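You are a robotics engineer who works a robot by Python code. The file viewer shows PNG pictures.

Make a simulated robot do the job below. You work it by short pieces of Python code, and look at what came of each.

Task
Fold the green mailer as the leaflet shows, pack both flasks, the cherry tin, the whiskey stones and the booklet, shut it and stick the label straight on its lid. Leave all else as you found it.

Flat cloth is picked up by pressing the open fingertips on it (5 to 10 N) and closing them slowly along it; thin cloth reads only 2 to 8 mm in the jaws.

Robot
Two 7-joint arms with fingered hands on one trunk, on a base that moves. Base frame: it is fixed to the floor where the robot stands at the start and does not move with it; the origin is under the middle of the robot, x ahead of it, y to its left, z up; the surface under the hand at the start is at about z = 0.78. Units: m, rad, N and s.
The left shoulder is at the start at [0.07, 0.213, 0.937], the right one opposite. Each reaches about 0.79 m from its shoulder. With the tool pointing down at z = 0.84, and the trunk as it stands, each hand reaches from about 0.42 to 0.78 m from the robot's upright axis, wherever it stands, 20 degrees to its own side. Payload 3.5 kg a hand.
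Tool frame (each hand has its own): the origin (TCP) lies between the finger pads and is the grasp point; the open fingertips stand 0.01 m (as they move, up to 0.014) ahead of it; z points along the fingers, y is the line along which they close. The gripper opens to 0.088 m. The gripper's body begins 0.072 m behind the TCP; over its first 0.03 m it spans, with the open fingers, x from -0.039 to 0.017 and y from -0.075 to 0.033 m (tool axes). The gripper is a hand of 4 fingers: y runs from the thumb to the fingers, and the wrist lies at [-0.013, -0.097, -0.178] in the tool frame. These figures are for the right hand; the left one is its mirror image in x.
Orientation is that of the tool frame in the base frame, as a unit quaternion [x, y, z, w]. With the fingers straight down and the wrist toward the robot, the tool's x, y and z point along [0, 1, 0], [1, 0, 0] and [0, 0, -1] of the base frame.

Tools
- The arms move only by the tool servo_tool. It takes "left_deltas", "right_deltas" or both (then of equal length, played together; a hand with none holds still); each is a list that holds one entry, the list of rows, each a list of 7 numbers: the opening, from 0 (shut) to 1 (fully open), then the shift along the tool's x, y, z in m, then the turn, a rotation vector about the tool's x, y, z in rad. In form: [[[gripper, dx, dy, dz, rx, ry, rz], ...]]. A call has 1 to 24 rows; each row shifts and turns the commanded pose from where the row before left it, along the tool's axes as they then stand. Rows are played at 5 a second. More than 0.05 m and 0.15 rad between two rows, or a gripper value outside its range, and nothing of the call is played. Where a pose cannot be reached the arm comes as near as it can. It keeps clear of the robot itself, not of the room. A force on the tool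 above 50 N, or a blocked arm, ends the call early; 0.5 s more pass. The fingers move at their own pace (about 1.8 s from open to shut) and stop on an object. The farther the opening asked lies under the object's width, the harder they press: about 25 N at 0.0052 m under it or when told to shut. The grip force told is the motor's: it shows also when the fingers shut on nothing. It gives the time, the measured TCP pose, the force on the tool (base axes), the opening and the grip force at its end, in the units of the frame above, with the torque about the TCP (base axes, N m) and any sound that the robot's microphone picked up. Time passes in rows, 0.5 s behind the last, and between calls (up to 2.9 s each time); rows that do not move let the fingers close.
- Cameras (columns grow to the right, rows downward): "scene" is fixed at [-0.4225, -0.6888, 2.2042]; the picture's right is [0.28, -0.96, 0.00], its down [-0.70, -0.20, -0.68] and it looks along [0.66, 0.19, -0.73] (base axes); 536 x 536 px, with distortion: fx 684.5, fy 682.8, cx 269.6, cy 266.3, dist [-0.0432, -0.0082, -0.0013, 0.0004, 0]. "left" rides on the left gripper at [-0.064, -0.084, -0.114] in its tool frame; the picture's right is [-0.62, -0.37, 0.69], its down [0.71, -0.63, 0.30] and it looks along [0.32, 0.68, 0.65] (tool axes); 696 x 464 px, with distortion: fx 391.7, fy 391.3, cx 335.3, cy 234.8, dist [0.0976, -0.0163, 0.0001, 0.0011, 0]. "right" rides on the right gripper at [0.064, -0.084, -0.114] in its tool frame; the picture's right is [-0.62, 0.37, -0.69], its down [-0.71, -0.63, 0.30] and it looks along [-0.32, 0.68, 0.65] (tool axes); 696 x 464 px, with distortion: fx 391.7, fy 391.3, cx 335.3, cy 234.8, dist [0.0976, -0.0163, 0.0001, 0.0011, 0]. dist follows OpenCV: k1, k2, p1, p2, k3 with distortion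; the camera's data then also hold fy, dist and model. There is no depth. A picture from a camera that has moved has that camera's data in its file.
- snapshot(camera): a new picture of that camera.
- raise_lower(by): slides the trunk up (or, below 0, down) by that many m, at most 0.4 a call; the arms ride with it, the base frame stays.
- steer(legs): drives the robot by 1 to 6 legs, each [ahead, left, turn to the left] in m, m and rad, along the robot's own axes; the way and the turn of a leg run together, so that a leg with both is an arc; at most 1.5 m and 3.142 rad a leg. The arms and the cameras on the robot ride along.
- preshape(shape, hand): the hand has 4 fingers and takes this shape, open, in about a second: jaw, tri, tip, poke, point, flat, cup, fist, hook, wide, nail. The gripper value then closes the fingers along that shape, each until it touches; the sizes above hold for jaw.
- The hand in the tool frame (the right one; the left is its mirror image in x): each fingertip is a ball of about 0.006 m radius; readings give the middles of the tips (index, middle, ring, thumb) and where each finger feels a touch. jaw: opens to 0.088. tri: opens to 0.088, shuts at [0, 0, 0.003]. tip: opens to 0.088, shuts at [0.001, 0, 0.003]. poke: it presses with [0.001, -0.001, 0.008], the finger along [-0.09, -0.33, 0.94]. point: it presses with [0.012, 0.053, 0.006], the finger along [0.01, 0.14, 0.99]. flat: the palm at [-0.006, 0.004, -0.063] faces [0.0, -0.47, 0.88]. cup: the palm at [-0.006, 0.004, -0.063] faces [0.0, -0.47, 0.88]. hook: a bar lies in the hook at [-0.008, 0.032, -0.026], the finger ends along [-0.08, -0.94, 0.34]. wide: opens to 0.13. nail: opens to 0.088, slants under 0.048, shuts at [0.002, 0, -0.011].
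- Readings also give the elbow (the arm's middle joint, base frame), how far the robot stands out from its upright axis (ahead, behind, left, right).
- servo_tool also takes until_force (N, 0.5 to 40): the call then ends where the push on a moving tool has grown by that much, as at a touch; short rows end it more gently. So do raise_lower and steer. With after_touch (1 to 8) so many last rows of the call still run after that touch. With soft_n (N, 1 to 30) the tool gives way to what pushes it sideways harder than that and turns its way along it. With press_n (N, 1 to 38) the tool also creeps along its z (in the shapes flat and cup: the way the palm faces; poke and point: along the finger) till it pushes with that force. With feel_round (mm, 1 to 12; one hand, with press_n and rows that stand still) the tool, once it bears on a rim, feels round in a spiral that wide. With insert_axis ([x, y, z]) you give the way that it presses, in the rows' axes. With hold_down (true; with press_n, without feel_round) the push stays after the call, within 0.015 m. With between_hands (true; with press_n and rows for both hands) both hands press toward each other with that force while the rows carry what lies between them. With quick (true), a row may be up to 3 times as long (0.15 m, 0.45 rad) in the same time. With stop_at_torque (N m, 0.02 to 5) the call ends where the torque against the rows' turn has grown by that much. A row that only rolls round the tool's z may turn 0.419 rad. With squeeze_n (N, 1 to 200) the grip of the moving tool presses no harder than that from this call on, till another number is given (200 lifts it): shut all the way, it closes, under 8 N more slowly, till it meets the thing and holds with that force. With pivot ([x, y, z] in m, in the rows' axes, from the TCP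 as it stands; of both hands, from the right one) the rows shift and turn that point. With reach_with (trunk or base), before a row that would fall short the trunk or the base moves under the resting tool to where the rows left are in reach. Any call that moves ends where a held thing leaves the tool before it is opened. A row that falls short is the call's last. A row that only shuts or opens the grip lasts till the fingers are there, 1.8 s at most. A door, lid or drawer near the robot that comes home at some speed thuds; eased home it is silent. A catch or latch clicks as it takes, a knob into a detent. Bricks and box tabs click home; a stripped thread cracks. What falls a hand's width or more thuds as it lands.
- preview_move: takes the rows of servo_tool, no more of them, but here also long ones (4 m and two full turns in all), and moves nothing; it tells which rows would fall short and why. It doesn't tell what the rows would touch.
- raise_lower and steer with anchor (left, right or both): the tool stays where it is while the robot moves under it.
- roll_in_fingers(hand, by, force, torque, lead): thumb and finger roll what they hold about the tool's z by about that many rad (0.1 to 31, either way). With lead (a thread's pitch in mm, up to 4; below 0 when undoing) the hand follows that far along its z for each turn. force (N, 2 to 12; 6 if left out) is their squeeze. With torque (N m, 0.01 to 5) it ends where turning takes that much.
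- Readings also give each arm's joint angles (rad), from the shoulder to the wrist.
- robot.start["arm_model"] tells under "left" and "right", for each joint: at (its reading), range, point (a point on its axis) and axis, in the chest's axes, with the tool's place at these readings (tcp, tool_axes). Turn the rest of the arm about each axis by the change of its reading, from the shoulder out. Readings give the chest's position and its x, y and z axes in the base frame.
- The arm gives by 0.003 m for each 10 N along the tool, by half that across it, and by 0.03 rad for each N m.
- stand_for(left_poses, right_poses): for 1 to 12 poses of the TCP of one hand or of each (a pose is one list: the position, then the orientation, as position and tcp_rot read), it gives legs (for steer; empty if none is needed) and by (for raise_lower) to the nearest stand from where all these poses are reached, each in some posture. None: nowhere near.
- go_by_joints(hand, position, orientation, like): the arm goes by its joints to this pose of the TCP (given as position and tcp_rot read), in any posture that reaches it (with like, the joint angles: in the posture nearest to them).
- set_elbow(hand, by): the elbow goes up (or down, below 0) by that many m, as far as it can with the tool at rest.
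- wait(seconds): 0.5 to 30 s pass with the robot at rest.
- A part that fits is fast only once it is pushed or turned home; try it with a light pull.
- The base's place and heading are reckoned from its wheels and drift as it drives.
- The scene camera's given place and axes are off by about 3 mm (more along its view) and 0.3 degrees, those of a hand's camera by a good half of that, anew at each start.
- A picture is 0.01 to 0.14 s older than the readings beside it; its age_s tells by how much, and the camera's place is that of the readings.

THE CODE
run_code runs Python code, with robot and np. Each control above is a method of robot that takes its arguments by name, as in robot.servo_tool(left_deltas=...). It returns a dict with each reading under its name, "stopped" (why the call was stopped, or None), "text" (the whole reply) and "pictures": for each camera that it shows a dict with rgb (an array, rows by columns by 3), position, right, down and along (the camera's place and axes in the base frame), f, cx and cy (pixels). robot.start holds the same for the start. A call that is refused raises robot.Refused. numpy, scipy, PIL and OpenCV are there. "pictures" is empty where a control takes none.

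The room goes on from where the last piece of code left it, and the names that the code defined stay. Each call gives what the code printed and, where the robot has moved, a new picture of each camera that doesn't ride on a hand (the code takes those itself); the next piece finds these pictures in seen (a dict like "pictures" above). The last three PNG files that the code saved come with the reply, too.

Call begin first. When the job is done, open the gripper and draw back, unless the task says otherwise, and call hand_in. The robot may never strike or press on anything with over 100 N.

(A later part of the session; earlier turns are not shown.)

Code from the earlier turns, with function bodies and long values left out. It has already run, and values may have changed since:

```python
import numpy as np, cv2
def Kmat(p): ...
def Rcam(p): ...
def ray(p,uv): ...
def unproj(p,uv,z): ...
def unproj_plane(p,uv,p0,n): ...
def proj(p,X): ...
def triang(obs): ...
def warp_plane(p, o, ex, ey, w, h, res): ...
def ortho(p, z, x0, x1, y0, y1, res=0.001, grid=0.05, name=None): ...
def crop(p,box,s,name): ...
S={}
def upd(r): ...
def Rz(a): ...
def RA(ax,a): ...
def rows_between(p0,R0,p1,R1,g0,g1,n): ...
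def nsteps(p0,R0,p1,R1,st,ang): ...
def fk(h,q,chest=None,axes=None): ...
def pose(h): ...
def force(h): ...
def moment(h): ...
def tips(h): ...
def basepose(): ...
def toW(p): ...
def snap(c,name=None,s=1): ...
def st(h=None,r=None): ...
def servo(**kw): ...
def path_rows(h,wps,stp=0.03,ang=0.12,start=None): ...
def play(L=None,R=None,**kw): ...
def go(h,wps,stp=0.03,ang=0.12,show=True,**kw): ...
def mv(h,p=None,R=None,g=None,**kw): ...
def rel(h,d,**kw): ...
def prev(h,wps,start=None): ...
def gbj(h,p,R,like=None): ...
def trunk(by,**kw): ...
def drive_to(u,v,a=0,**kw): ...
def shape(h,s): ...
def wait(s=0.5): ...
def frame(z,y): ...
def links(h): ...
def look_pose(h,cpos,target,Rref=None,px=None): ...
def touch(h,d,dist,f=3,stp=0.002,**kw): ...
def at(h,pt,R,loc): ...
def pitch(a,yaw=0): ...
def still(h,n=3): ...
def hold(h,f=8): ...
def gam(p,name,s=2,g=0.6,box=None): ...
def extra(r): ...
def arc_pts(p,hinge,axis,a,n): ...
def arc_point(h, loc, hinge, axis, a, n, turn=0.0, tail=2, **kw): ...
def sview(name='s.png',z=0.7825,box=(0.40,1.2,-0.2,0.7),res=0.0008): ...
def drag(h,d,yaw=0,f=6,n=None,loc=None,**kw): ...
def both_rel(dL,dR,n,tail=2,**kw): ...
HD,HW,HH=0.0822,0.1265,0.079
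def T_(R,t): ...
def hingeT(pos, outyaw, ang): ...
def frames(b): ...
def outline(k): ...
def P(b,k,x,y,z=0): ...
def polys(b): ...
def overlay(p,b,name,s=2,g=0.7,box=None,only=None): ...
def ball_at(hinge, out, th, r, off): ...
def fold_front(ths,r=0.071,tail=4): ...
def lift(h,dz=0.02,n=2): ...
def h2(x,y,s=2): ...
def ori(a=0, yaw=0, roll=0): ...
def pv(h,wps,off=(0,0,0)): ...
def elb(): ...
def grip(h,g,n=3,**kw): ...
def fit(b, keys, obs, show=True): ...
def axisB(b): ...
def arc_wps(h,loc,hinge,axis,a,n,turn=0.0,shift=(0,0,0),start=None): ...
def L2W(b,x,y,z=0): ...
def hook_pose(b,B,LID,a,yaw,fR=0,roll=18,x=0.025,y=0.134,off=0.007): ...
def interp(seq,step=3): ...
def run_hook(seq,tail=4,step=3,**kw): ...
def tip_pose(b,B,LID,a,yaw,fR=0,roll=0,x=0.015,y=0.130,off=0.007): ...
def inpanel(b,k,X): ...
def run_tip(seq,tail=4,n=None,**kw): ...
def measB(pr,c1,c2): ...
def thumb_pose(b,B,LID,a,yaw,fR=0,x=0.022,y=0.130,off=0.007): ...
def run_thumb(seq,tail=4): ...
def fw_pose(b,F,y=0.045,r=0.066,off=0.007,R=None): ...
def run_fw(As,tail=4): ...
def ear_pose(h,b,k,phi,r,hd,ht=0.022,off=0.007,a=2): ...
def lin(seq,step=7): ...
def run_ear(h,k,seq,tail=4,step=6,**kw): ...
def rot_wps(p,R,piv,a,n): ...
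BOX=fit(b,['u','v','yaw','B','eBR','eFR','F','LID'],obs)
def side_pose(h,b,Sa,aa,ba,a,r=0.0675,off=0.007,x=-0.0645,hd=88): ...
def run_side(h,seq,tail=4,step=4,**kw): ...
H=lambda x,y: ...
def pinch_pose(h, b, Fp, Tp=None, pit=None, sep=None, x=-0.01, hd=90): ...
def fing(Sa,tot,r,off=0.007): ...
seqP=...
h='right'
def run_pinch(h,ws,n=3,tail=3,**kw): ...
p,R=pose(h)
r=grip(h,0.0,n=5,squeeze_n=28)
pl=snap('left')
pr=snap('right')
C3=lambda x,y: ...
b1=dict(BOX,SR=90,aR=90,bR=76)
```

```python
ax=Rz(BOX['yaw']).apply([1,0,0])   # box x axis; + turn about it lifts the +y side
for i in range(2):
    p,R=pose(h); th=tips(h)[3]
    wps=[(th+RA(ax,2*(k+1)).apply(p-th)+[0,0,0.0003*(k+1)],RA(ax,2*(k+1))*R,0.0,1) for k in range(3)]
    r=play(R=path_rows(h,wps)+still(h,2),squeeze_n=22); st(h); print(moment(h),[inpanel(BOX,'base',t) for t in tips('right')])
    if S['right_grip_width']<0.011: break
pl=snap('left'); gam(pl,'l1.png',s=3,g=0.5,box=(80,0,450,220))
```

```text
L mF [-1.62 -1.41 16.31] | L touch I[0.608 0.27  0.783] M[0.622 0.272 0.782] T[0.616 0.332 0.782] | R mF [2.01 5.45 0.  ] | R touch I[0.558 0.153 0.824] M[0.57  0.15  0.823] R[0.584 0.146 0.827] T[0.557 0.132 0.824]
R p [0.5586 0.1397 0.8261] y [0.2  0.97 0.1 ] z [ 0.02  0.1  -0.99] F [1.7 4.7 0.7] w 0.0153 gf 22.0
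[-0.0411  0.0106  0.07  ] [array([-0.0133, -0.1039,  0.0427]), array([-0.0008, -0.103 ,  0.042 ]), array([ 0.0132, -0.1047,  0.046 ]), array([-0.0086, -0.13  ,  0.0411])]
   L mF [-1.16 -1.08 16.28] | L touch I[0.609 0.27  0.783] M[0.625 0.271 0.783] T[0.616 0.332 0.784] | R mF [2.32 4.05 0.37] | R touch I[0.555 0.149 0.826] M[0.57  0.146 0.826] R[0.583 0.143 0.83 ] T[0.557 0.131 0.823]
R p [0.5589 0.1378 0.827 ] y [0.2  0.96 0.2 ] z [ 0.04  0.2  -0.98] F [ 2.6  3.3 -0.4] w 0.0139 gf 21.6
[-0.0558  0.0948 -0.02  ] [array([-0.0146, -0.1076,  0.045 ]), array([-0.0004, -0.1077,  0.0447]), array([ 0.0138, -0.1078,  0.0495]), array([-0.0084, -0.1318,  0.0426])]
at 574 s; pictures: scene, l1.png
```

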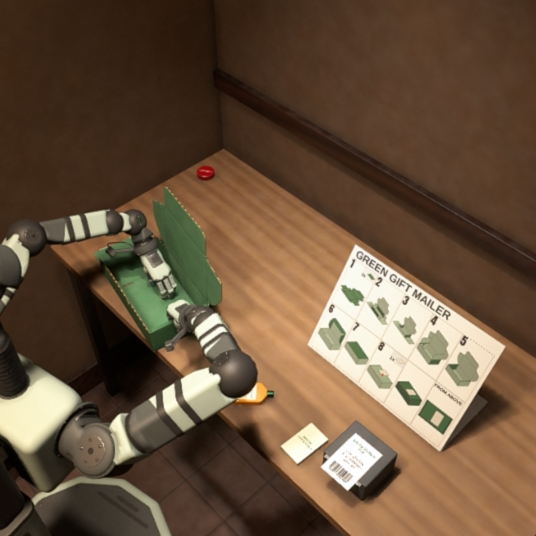

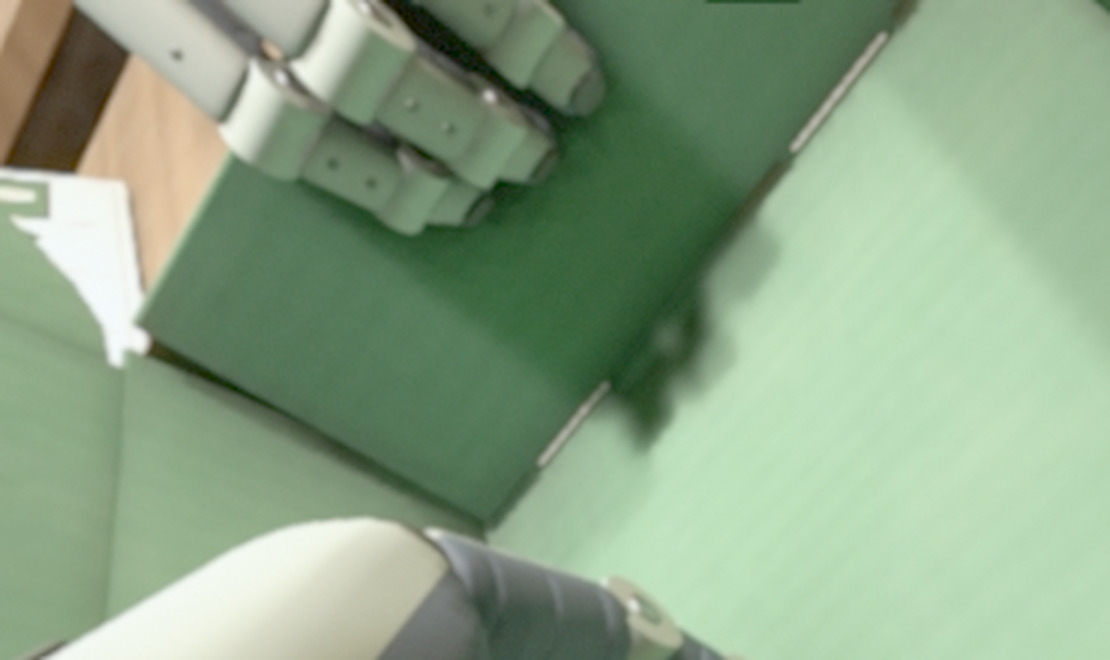

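```python
def tabs(pl,uvs):
    for uv in uvs: print(inpanel(BOX,'base',unproj(pl,C3(*uv),0.7835)))
tabs(pl,[(540,465),(885,35)])
for i in range(2):
    p,R=pose(h); th=tips(h)[3]
    wps=[(th+RA(ax,1.3*(k+1)).apply(p-th)+[0,0,0.0005*(k+1)],RA(ax,1.3*(k+1))*R,0.0,1) for k in range(3)]
    r=play(R=path_rows(h,wps)+still(h,2),squeeze_n=25); st(h); print(moment(h),[inpanel(BOX,'base',t) for t in tips('right')])
    if S['right_grip_width']<0.009: break
pl=snap('left'); gam(pl,'l1.png',s=3,g=0.5,box=(80,0,450,220)); pr=snap('right'); gam(pr,'r1.png',s=1.5)
```

```text
[ 0.0538 -0.1009  0.0015]
[-0.0571 -0.101   0.0015]
   L mF [ 1.27 -0.41 17.15] | L touch I[0.609 0.271 0.784] M[0.623 0.271 0.784] T[0.62  0.33  0.784] | R mF [-0.03  0.41 -1.25] | R touch I[0.554 0.143 0.829] M[0.57  0.141 0.83 ] R[0.584 0.138 0.834] T[0.559 0.133 0.826]
R p [0.5595 0.1368 0.8302] y [0.19 0.94 0.27] z [ 0.05  0.26 -0.96] F [ 0.9 -0.6 -2.4] w 0.007 gf 25.5
[-0.1283  0.0405 -0.02  ] [array([-0.0146, -0.1128,  0.0467]), array([ 0.001 , -0.1126,  0.0478]), array([ 0.0146, -0.1117,  0.0516]), array([-0.0081, -0.1288,  0.0444])]
at 576 s; pictures: scene, l1.png, r1.png
```

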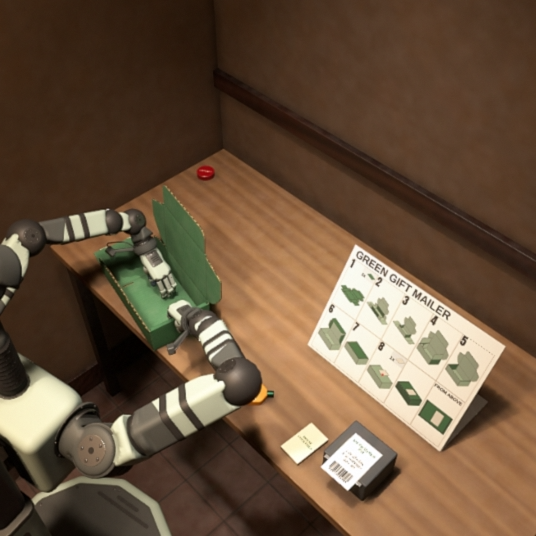

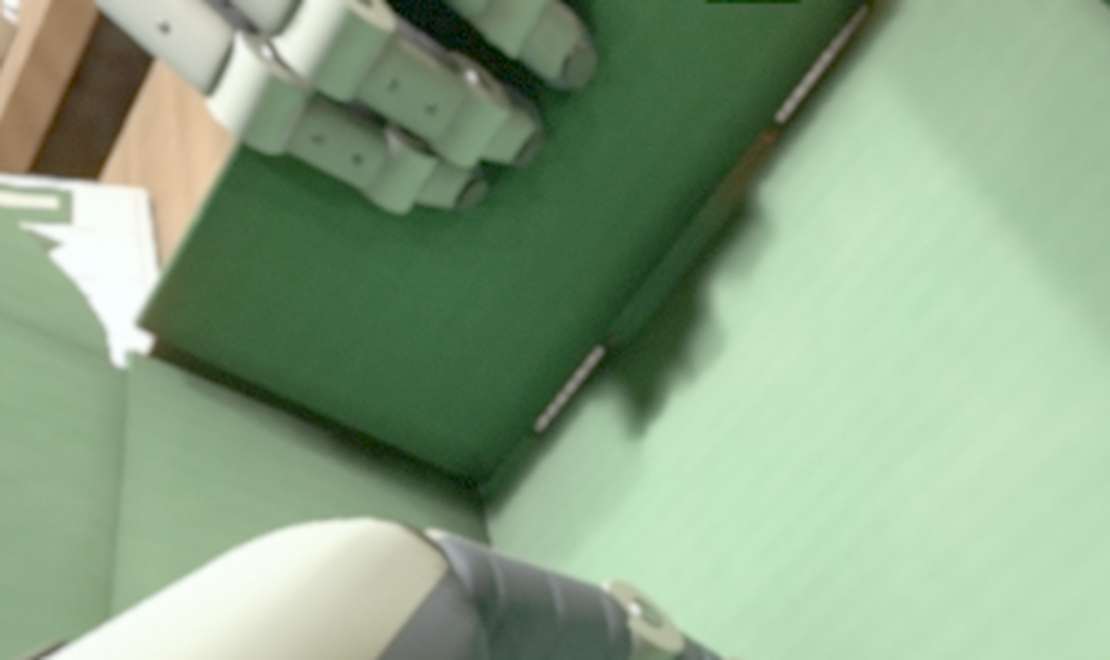

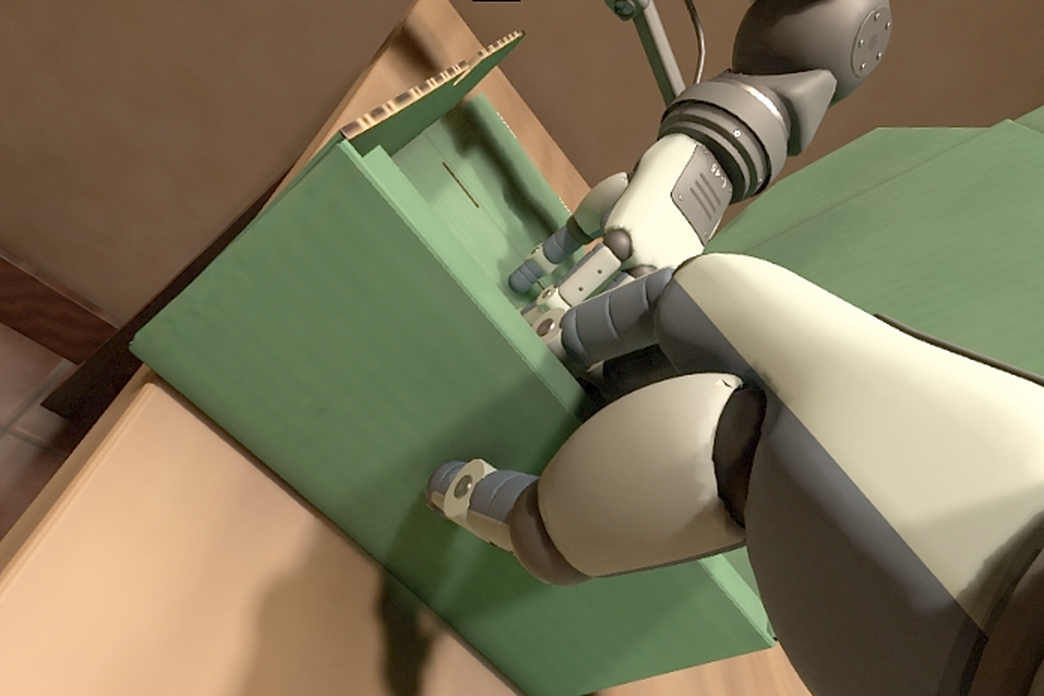

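```python
tabs(pl,[(538,430),(865,10)])
print(r['text'][:900]); print([k for k in r if 'sound' in k or 'hear' in k], list(robot.start.keys()))
gam(pl,'a.png',s=7,g=0.45,box=(220,0,400,190))
```

```text
[ 0.0545 -0.1172  0.0015]
[-0.0573 -0.1168  0.0015]
t: 576.0
left_position: [0.6859, -0.0561, 0.7945]
left_tcp_rot: [0.956, -0.293, 0.002, 0.006]
left_contact_force: [1.4, 0.2, 19.2]
left_mean force: [0.89, -1.0, 17.15]
left_still pressing with: 16
left_moment: [-0.31, 0.3, 0.04]
left_grip_width: 0.0428
left_grip_force: 0.1
left_shape: jaw
left_fingertips: [[-0.0051, 0.0281, 0.0046], [0.0088, 0.0279, 0.0044], [0.0237, 0.0282, 0.0004], [0.0009, -0.028, 0.0034]]
left_touch: [[-0.0082, 0.0297, 0.0106], [0.0057, 0.0283, 0.0105], -, [-0.0015, -0.0299, 0.0097]]
left_joint angles: [1.946, 0.284, 0.628, 1.042, 0.093, -1.15, -1.868]
left_elbow: [0.5258, 0.181, 1.0809]
right_position: [0.5515, -0.1661, 0.8302]
right_tcp_rot: [0.356, 0.925, 0.125, 0.048]
right_contact_force: [0.5, -1.0, -2.4]
right_mean force: [0.18, 0.37, -1.25]
right_moment: [-0.09, 0.1, -0.02]
right_grip_width: 0.007
right_grip_force: 25.5
right_shape: jaw
right_fingertips: [[0.0
[] ['stopped', 'text', 't', 'left_position', 'left_tcp_rot', 'left_contact_force', 'left_moment', 'left_grip_width', 'left_grip_force', 'left_shape', 'left_fingertips', 'left_joint angles', 'left_elbow', 'right_position', 'right_tcp_rot', 'right_contact_force', 'right_moment', 'right_grip_width', 'right_grip_force', 'right_shape', 'right_fingertips', 'right_joint angles', 'right_elbow', 'trunk travel left (down, up)', 'robot x, y, heading', 'stands out', 'chest position', 'chest axes', 'pictures', 'arm_model']
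at 576 s; pictures: a.png
```

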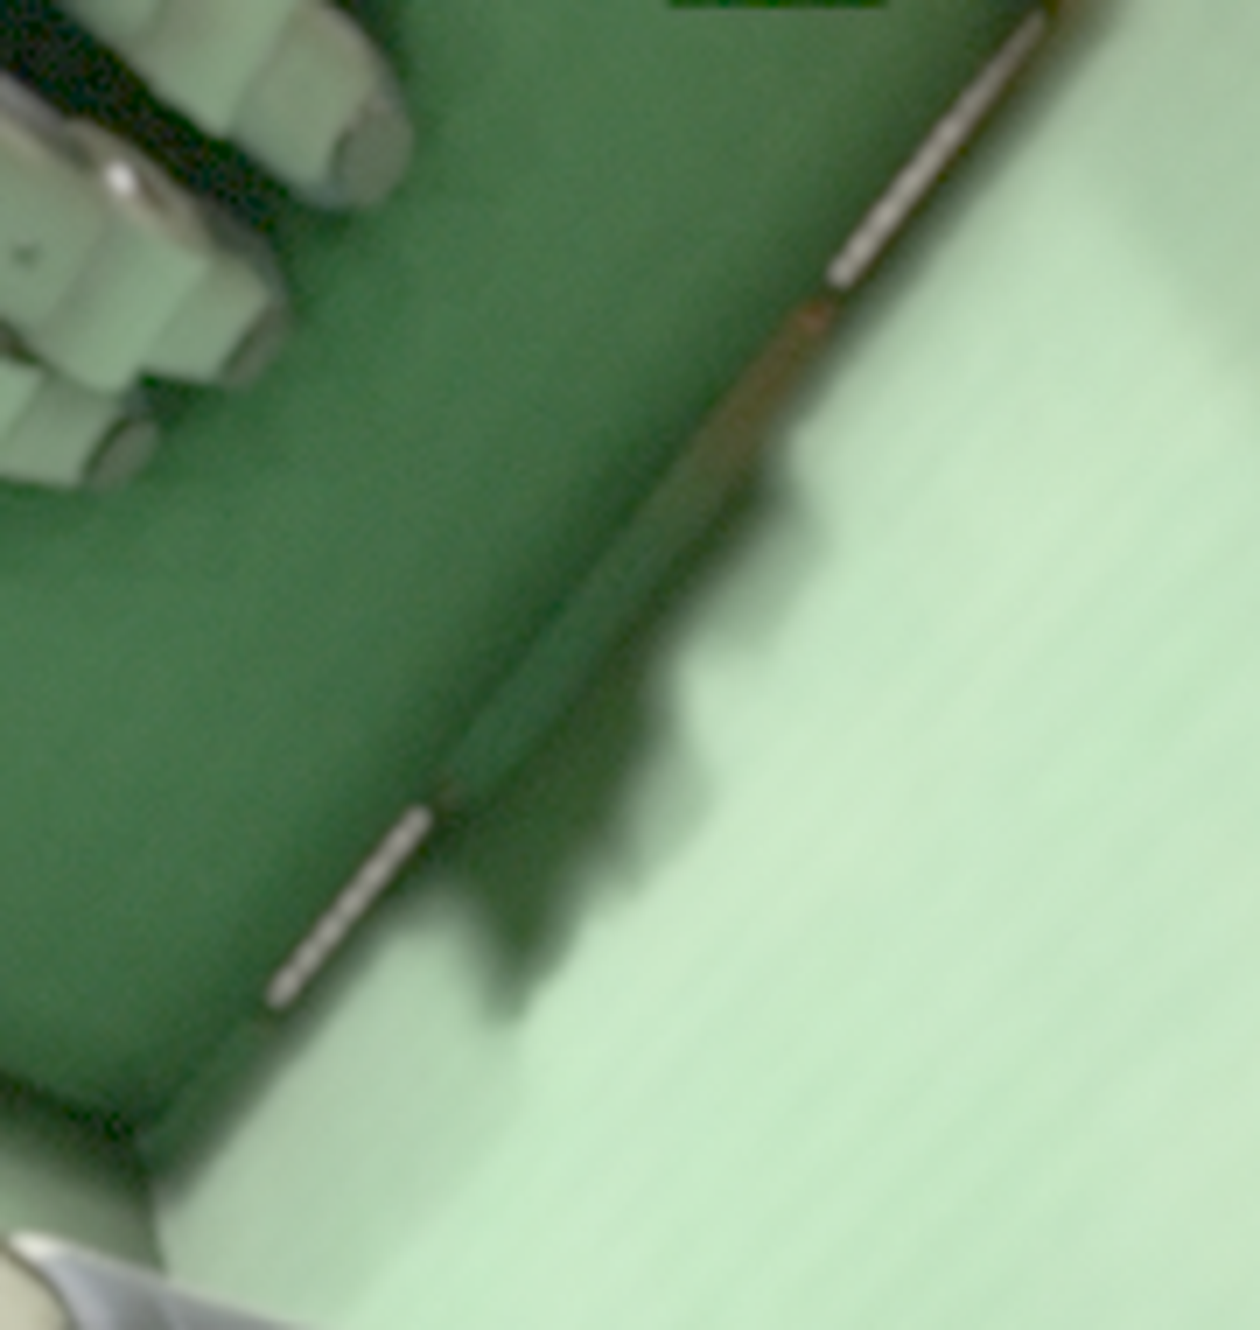

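```python
for i in range(2):
    p,R=pose(h); th=tips(h)[3]
    wps=[(th+RA(ax,-2*(k+1)).apply(p-th)+[0,-0.0003*(k+1),-0.0007*(k+1)],RA(ax,-2*(k+1))*R,0.0,1) for k in range(3)]
    r=play(R=path_rows(h,wps)+still(h,2)); st(h); print(moment(h),[inpanel(BOX,'base',t) for t in tips('right')])
    print([k for k in r if k not in robot.start])
    if 'click' in r['text']: break
pl=snap('left'); gam(pl,'a.png',s=7,g=0.45,box=(220,0,400,190)); pr=snap('right'); gam(pr,'r1.png',s=1.5)
```

```text
   L mF [ 1.26 -1.36 14.77] | L touch I[0.61  0.271 0.782] M[0.624 0.272 0.783] T[0.618 0.331 0.782] | R mF [-0.6   0.84 -0.28] | R touch I[0.553 0.142 0.827] M[0.568 0.14  0.827] R[0.582 0.137 0.831] T[0.557 0.131 0.826]
R p [0.558  0.1359 0.8281] y [0.2  0.97 0.17] z [ 0.04  0.17 -0.99] F [-0.4  0.5 -0.5] w 0.0066 gf 24.5
[-0.0254  0.0431  0.03  ] [array([-0.0157, -0.1146,  0.0451]), array([-0.0002, -0.114 ,  0.0458]), array([ 0.0134, -0.1126,  0.0486]), array([-0.0094, -0.1302,  0.0429])]
['left_mean force', 'left_still pressing with', 'left_touch', 'right_mean force', 'right_touch', "right joints allow a turn about the tool's z of"]
   L mF [ 1.32 -1.59 15.32] | L touch I[0.61  0.27  0.783] M[0.625 0.272 0.783] T[0.618 0.33  0.782] | R mF [1.13 2.78 0.08] | R touch I[0.554 0.143 0.826] M[0.567 0.139 0.826] R[0.582 0.137 0.831] T[0.557 0.132 0.825]
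R p [0.5579 0.1363 0.8279] y [0.2  0.98 0.07] z [ 0.02  0.06 -1.  ] F [ 2.   3.4 -0.2] w 0.0066 gf 25.5
[-0.0071 -0.0274  0.08  ] [array([-0.0159, -0.1148,  0.0447]), array([-0.0007, -0.1148,  0.0443]), array([ 0.0134, -0.1137,  0.0478]), array([-0.0096, -0.1302,  0.0435])]
['left_mean force', 'left_still pressing with', 'left_touch', 'right_mean force', 'right_touch', "right joints allow a turn about the tool's z of"]
at 579 s; pictures: scene, a.png, r1.png
```

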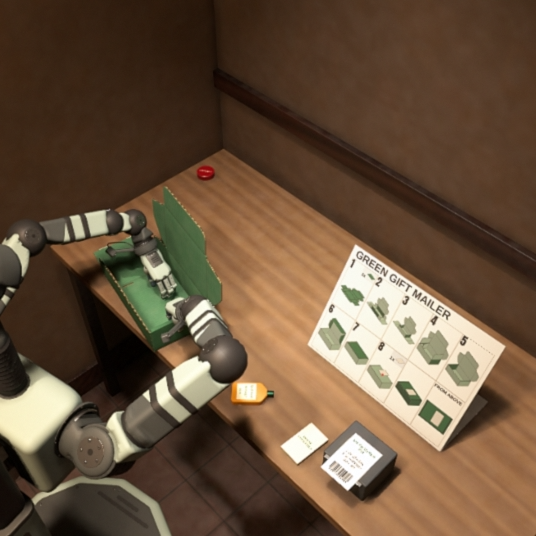

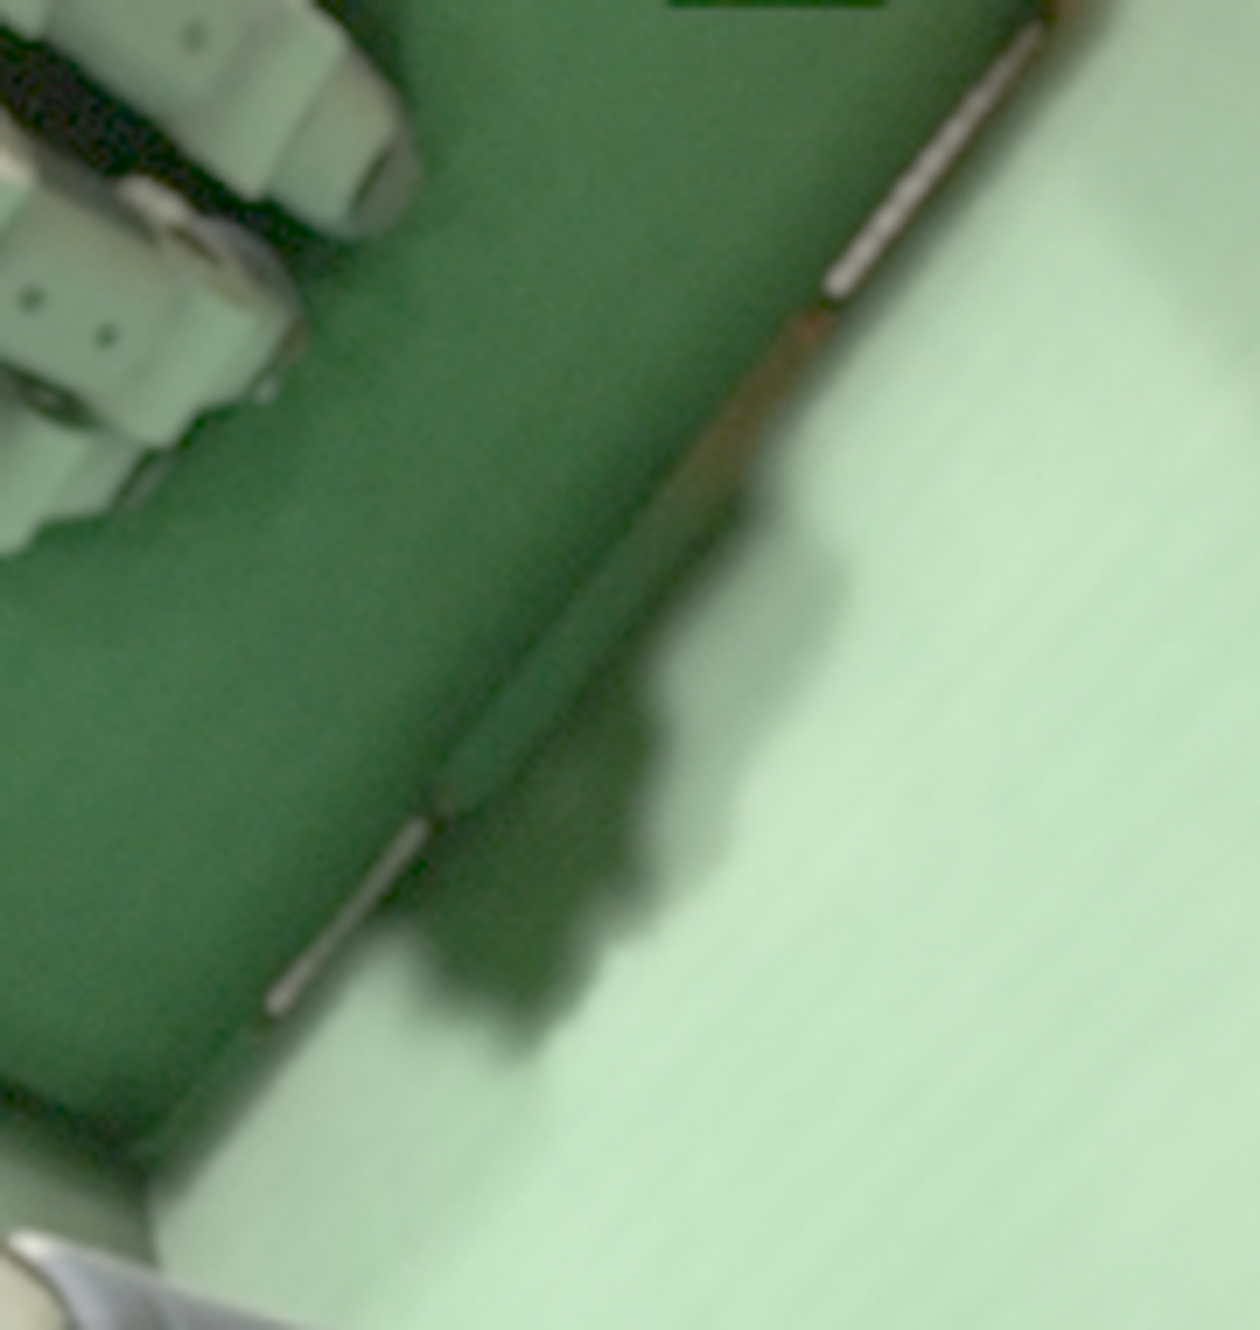

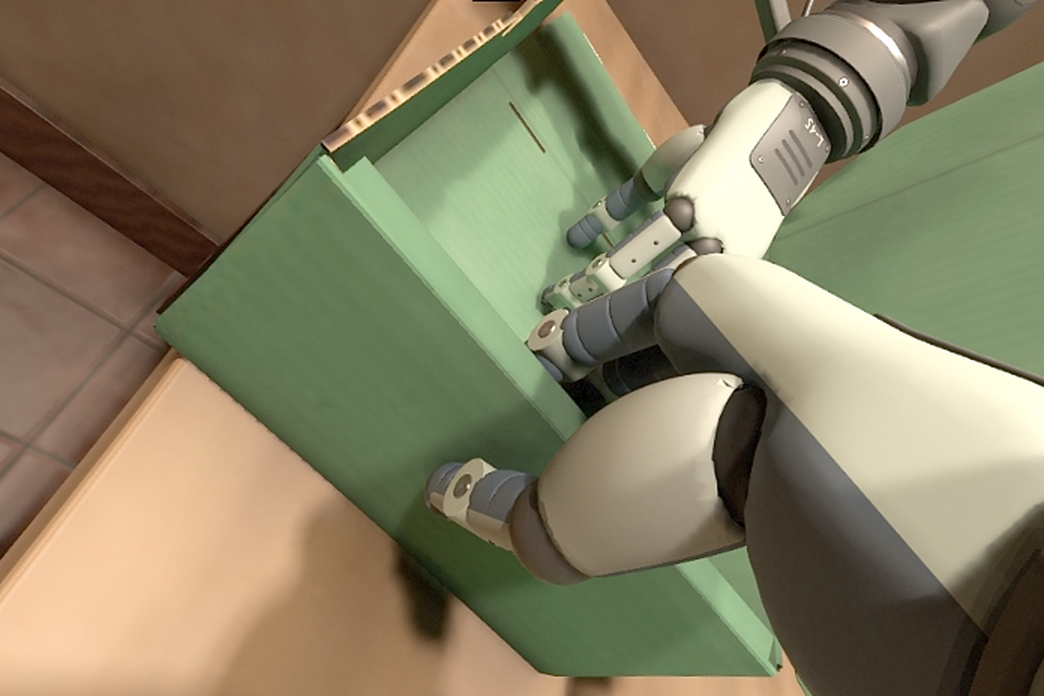

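```python
p,R=pose(h); th=tips(h)[3]
wps=[(th+RA(ax,-1.5*(k+1)).apply(p-th)+[0,0.0002*(k+1),-0.0012*(k+1)],RA(ax,-1.5*(k+1))*R,0.0,1) for k in range(4)]
r=play(R=path_rows(h,wps)+still(h,3)); st(h); print(moment(h),[inpanel(BOX,'base',t) for t in tips('right')])
pl=snap('left'); gam(pl,'a.png',s=5,g=0.45,box=(220,0,400,190))
r=grip(h,0.16,n=3)
pl=snap('left'); gam(pl,'b.png',s=5,g=0.45,box=(220,0,400,190))
```

```text
L mF [ 2.38 -2.14 15.16] | L touch I[0.61  0.27  0.783] M[0.624 0.272 0.782] T[0.618 0.331 0.783] | R mF [-1.51  0.27  5.48] | R touch I[0.557 0.141 0.826] M[0.566 0.14  0.826] R[0.58  0.137 0.83 ] T[0.557 0.132 0.826]
R p [0.5574 0.1378 0.8281] y [ 0.2   0.98 -0.03] z [-0.   -0.03 -1.  ] F [-1.3  1.3  5.3] w 0.0069 gf 24.9
[-0.0274  0.0071  0.07  ] [array([-0.0126, -0.1146,  0.0435]), array([-0.002 , -0.1135,  0.0433]), array([ 0.0113, -0.1136,  0.0483]), array([-0.0098, -0.1305,  0.0443])]
   L mF [ 0.53 -0.28 16.22] | L touch I[0.608 0.268 0.784] M[0.622 0.271 0.785] T[0.616 0.334 0.784] | R mF [-0.19  0.26  0.09] | heard: click, click
R p [0.5602 0.1385 0.8252] y [ 0.2   0.98 -0.04] z [-0.01 -0.04 -1.  ] F [-0.   0.7 -0.4] w 0.0158 gf 0.0
at 583 s; pictures: scene, a.png, b.png
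```

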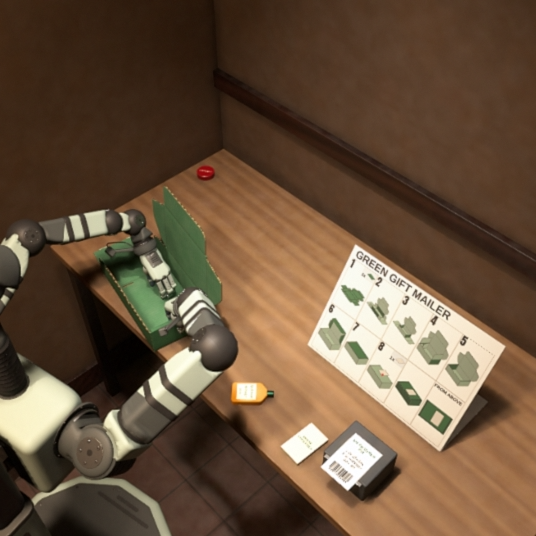

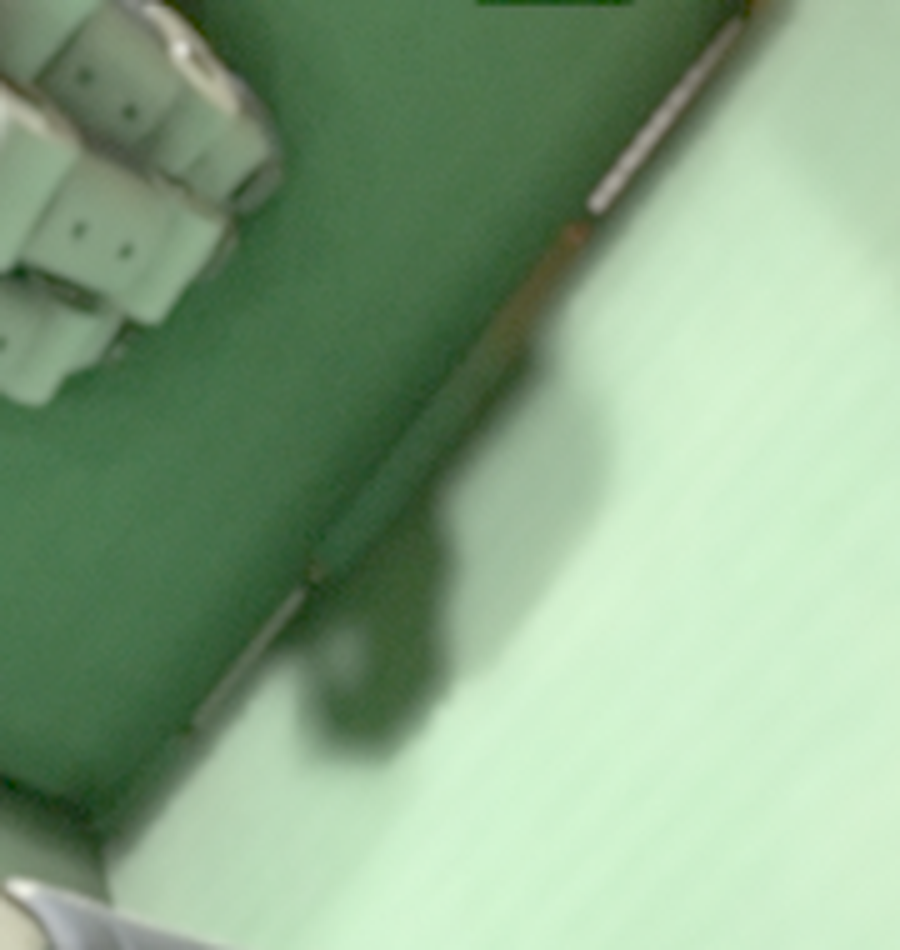

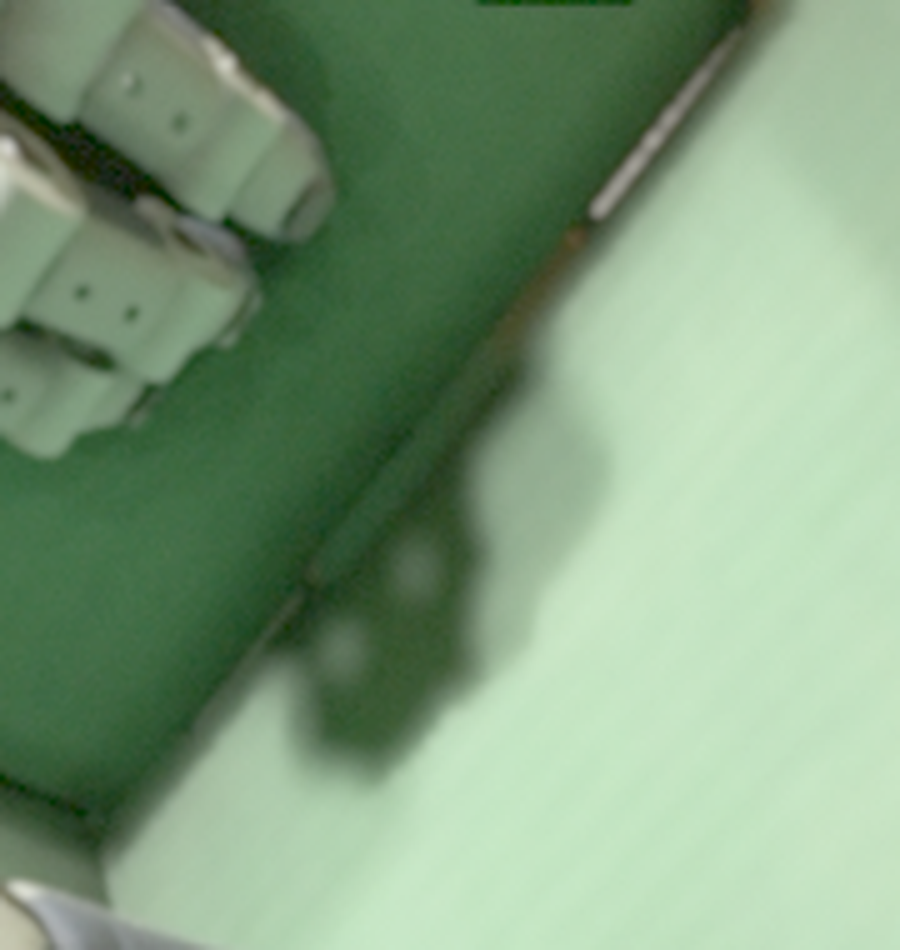

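```python
BOX.update(SR=90,aR=90,bR=90)
grip('right',0.35,n=2)
lift('left',0.02); 
pl=snap('left'); overlay(pl,BOX,'l1.png',s=1.5)
p,R=pose('left')
wl=[(p+[-0.015,0,0.12],R),(p+[-0.12,0.02,0.16],R)]
print(pv('left',wl)); go('left',wl); elb()
pl=snap('left'); overlay(pl,BOX,'l2.png',s=1.5)
p,R=pose('right')
def box_move(h,b0,b1,n=10,dz=0.0):
    p,R=pose(h); loc=Rz(-b0['yaw']).apply(p-np.array([b0['u'],b0['v'],0])); wps=[]
    for i in range(n):
        t=(i+1)/n; u,v,y=[b0[k]+(b1[k]-b0[k])*t for k in('u','v','yaw')]
        wps.append((np.array([u,v,dz])+Rz(y).apply(loc),Rz(y-b0['yaw'])*R))
    return wps
T1=dict(BOX,u=0.645,v=0.14,yaw=30)
print(pv('right',box_move('right',BOX,T1)))
```

```text
L mF [-0.5   0.84 16.35] | L touch I[0.608 0.272 0.783] M[0.622 0.272 0.785] T[0.617 0.333 0.784] | R mF [-0.16  0.05 -0.17]
R p [0.5599 0.1385 0.8255] y [ 0.2   0.98 -0.04] z [-0.01 -0.04 -1.  ] F [ 0.1 -0.5  0.3] w 0.0316 gf 0.0
L p [0.6166 0.3011 0.8044] y [-0.06 -1.    0.  ] z [-0. -0. -1.] F [1.1 0.4 0.6] w 0.0429 gf 0.1
every row is in reach
L p [0.4957 0.3184 0.9658] y [-0.06 -1.    0.01] z [-0.   -0.01 -1.  ] F [-0.3 -0.5 -0.2] w 0.0434 gf 0.1
elbows [0.228 0.472 1.202] [ 0.436 -0.175  1.157]
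every row is in reach
at 588 s; pictures: scene, l1.png, l2.png
```

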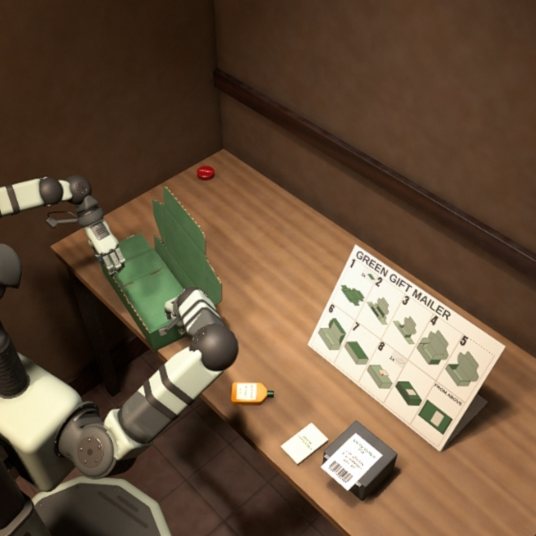

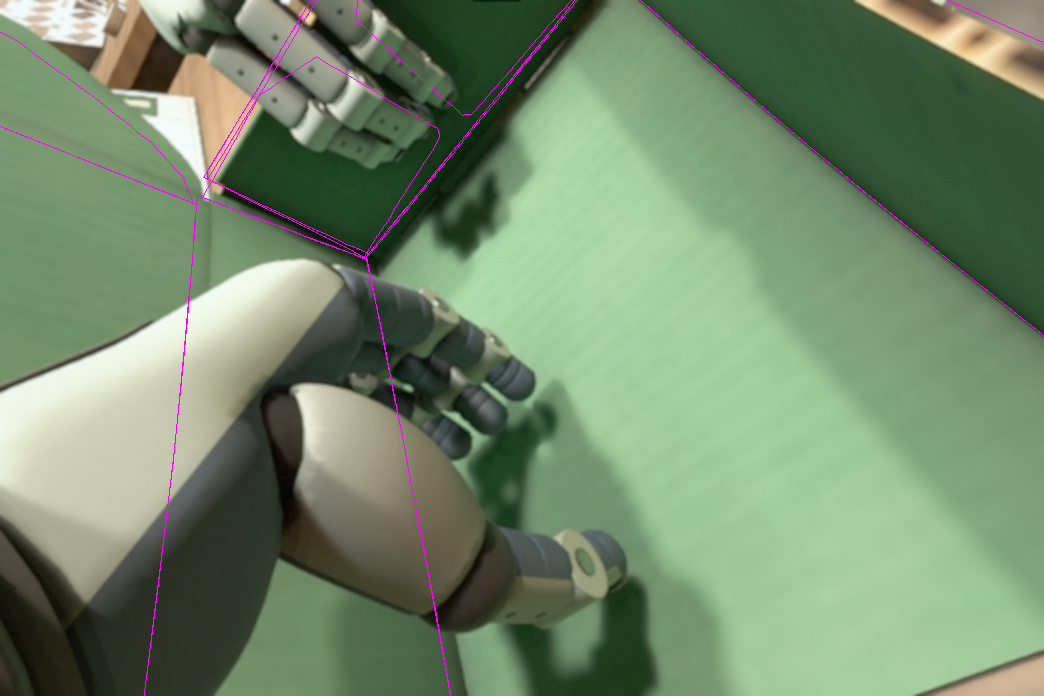

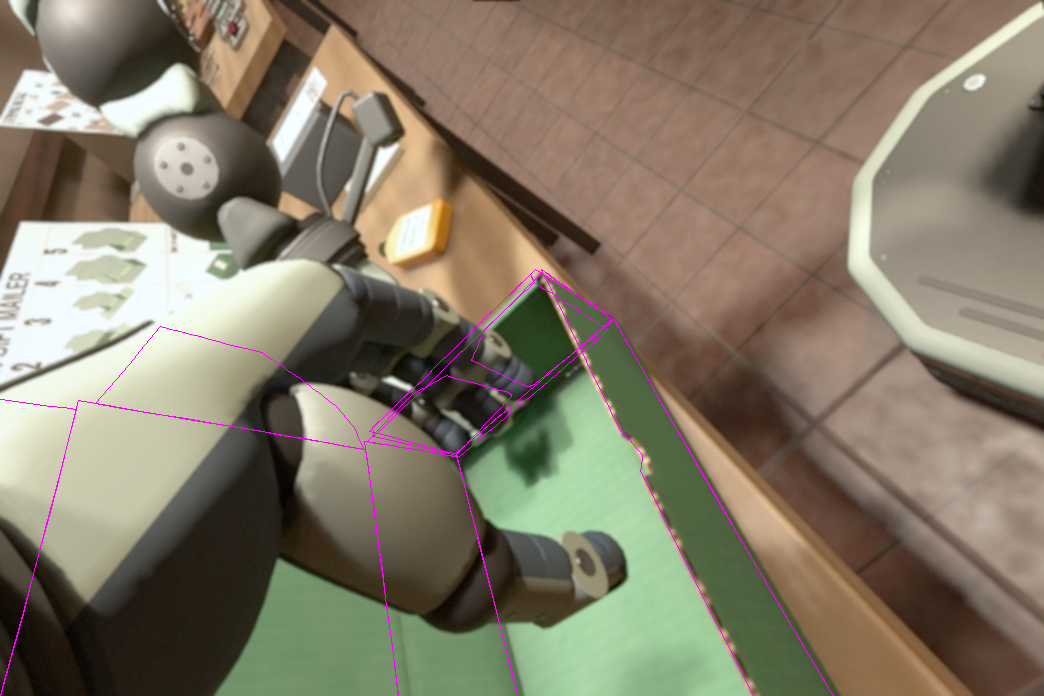

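```python
h='right'
mv(h,pose(h)[0],ori(0,90+BOX['yaw']))
grip(h,0.0,n=3,squeeze_n=14)
rel(h,[0,0,0.004])
ws=box_move(h,BOX,T1,n=18)
go(h,[w+(None,1) for w in ws]); rel(h,[0,0,-0.0035]); elb()
BOX.update(T1)
grip(h,0.35,n=2)
pl=snap('left'); overlay(pl,BOX,'l2.png',s=1.5); pr=snap('right'); overlay(pr,BOX,'r1.png',s=1.5)
```

```text
R p [0.5598 0.1385 0.8255] y [0.21 0.98 0.  ] z [ 0.  0. -1.] F [0.2 0.7 0.2] w 0.0316 gf 0.0
   L mF [-0.01  0.13 -0.04] | R mF [0.2  0.12 0.2 ] | R touch I[0.555 0.141 0.823] M[0.568 0.138 0.822] R[0.581 0.135 0.825] T[0.557 0.13  0.824]
R p [0.5583 0.1382 0.8254] y [0.21 0.98 0.  ] z [ 0.  0. -1.] F [-0.  -0.9 -0.7] w 0.0046 gf 14.3
   R touch I[0.556 0.142 0.826] M[0.57  0.139 0.825] R[0.583 0.136 0.828] T[0.558 0.131 0.826]
R p [0.5598 0.1386 0.8283] y [0.21 0.98 0.  ] z [ 0.  0. -1.] F [-1.2  1.  -0.8] w 0.0039 gf 13.3
   R touch I[0.691 0.029 0.826] M[0.703 0.035 0.825] R[0.717 0.04  0.83 ] T[0.701 0.024 0.826]
R p [0.6972 0.0303 0.8285] y [-0.49  0.87 -0.  ] z [ 0. -0. -1.] F [ 0.7 -0.  -1.2] w 0.0033 gf 14.0
   R touch I[0.692 0.03  0.821] M[0.705 0.036 0.821] R[0.718 0.041 0.825] T[0.701 0.025 0.822]
R p [0.6981 0.0307 0.8242] y [-0.5   0.87 -0.01] z [ 0.   -0.01 -1.  ] F [ 0.2 -0.6  0.9] w 0.0033 gf 13.9
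elbows [0.229 0.474 1.201] [ 0.482 -0.128  1.075]
   L mF [ 0.02  0.09 -0.04] | R mF [ 0.3  -0.3   0.35]
R p [0.6979 0.0309 0.8238] y [-0.5   0.87 -0.01] z [ 0.   -0.01 -1.  ] F [-0.6  0.6 -0.5] w 0.0309 gf 0.1
at 599 s; pictures: scene, l2.png, r1.png
```

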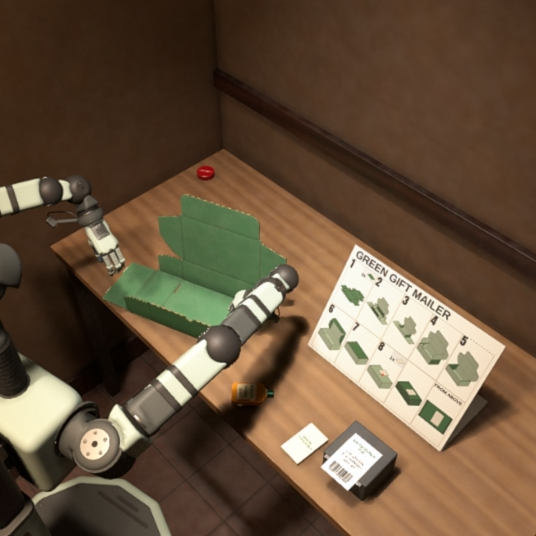

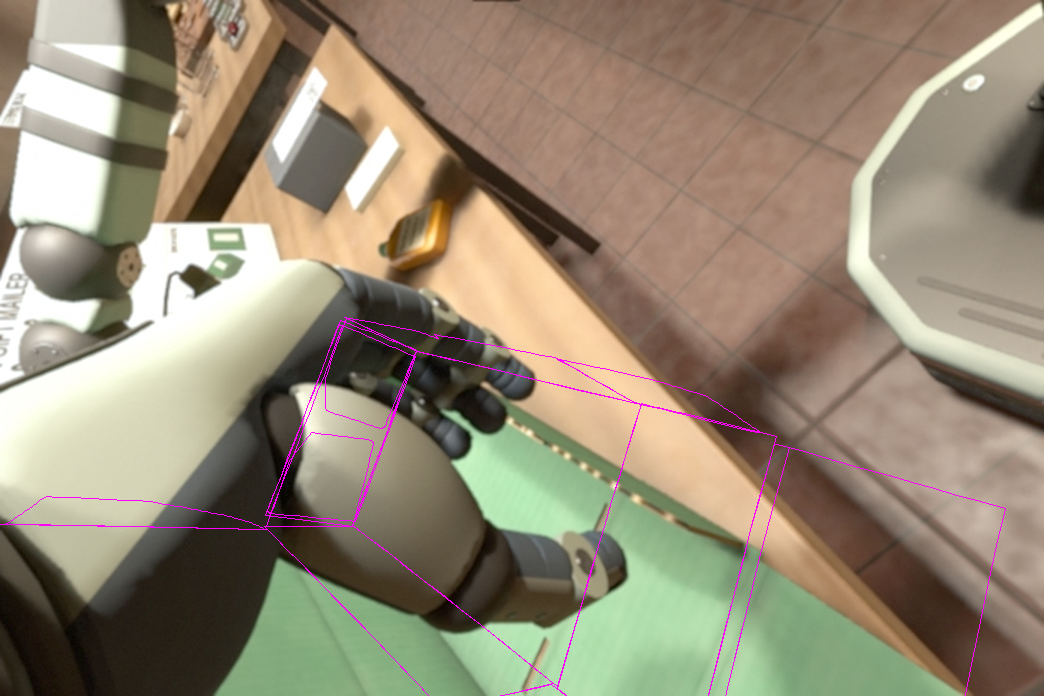

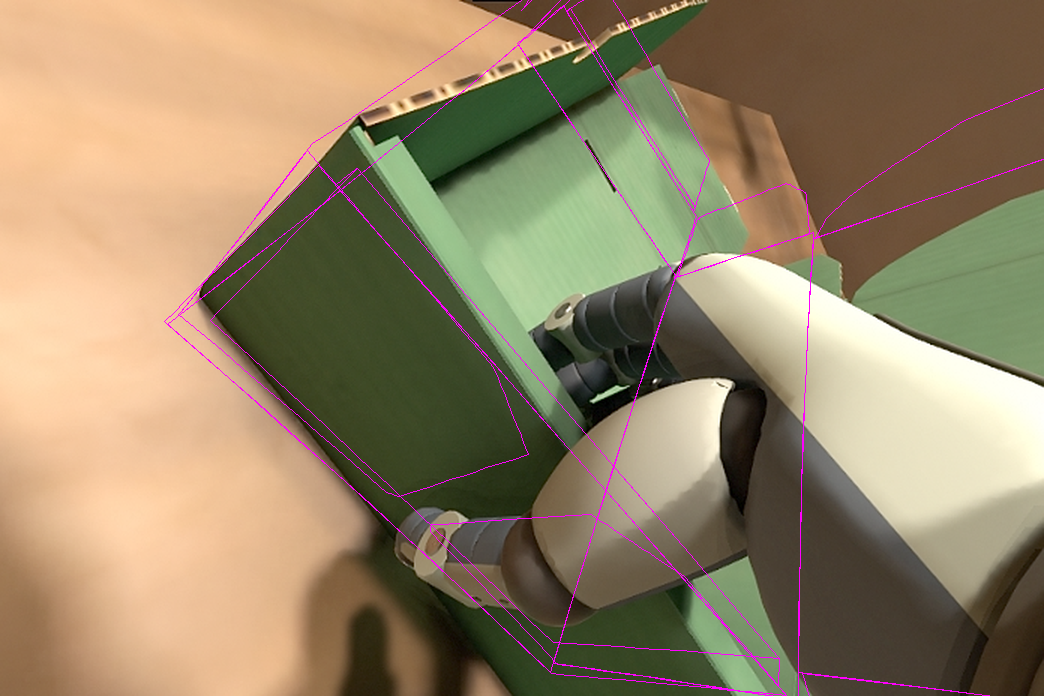

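```python
b1=fit(dict(BOX,yaw=21),['u','v','yaw','F'],[(pr,'base',(-0.083,-0.1275),H(200,294)),(pr,'F',(HH,0.1235),H(362,119)),(pr,'bL',(0.0765,0.0765),H(660,66)),(pr,'F',(HH-0.011,0),H(578,58)),(pl,'base',((-0.06,0.1195),(0.06,0.1195)),H(604,510)),(pl,'base',((-0.06,0.1195),(0.06,0.1195)),H(537,660)),(pl,'SL',((0,0.083),(0.0795,0.083)),H(740,545)),(pl,'bL',((0,0.079),(0.0765,0.0765)),H(950,675))])
overlay(pl,b1,'l2.png',s=1.5); overlay(pr,b1,'r1.png',s=1.5)
print(P(b1,'bL',0.0765,0.0765),P(b1,'bL',0.065,0.058))
```

```text
{'u': 0.6632, 'v': 0.1484, 'yaw': 20.3967, 'F': 87.6173} res [ 0.7 -0.8 -0.1  0.8 -2.7  0.3 -3.9  0.7  1.8  1.2  2.9 -3.8]
[0.4906 0.3931 0.782 ] [0.5119 0.3888 0.782 ]
at 599 s; pictures: l2.png, r1.png
```

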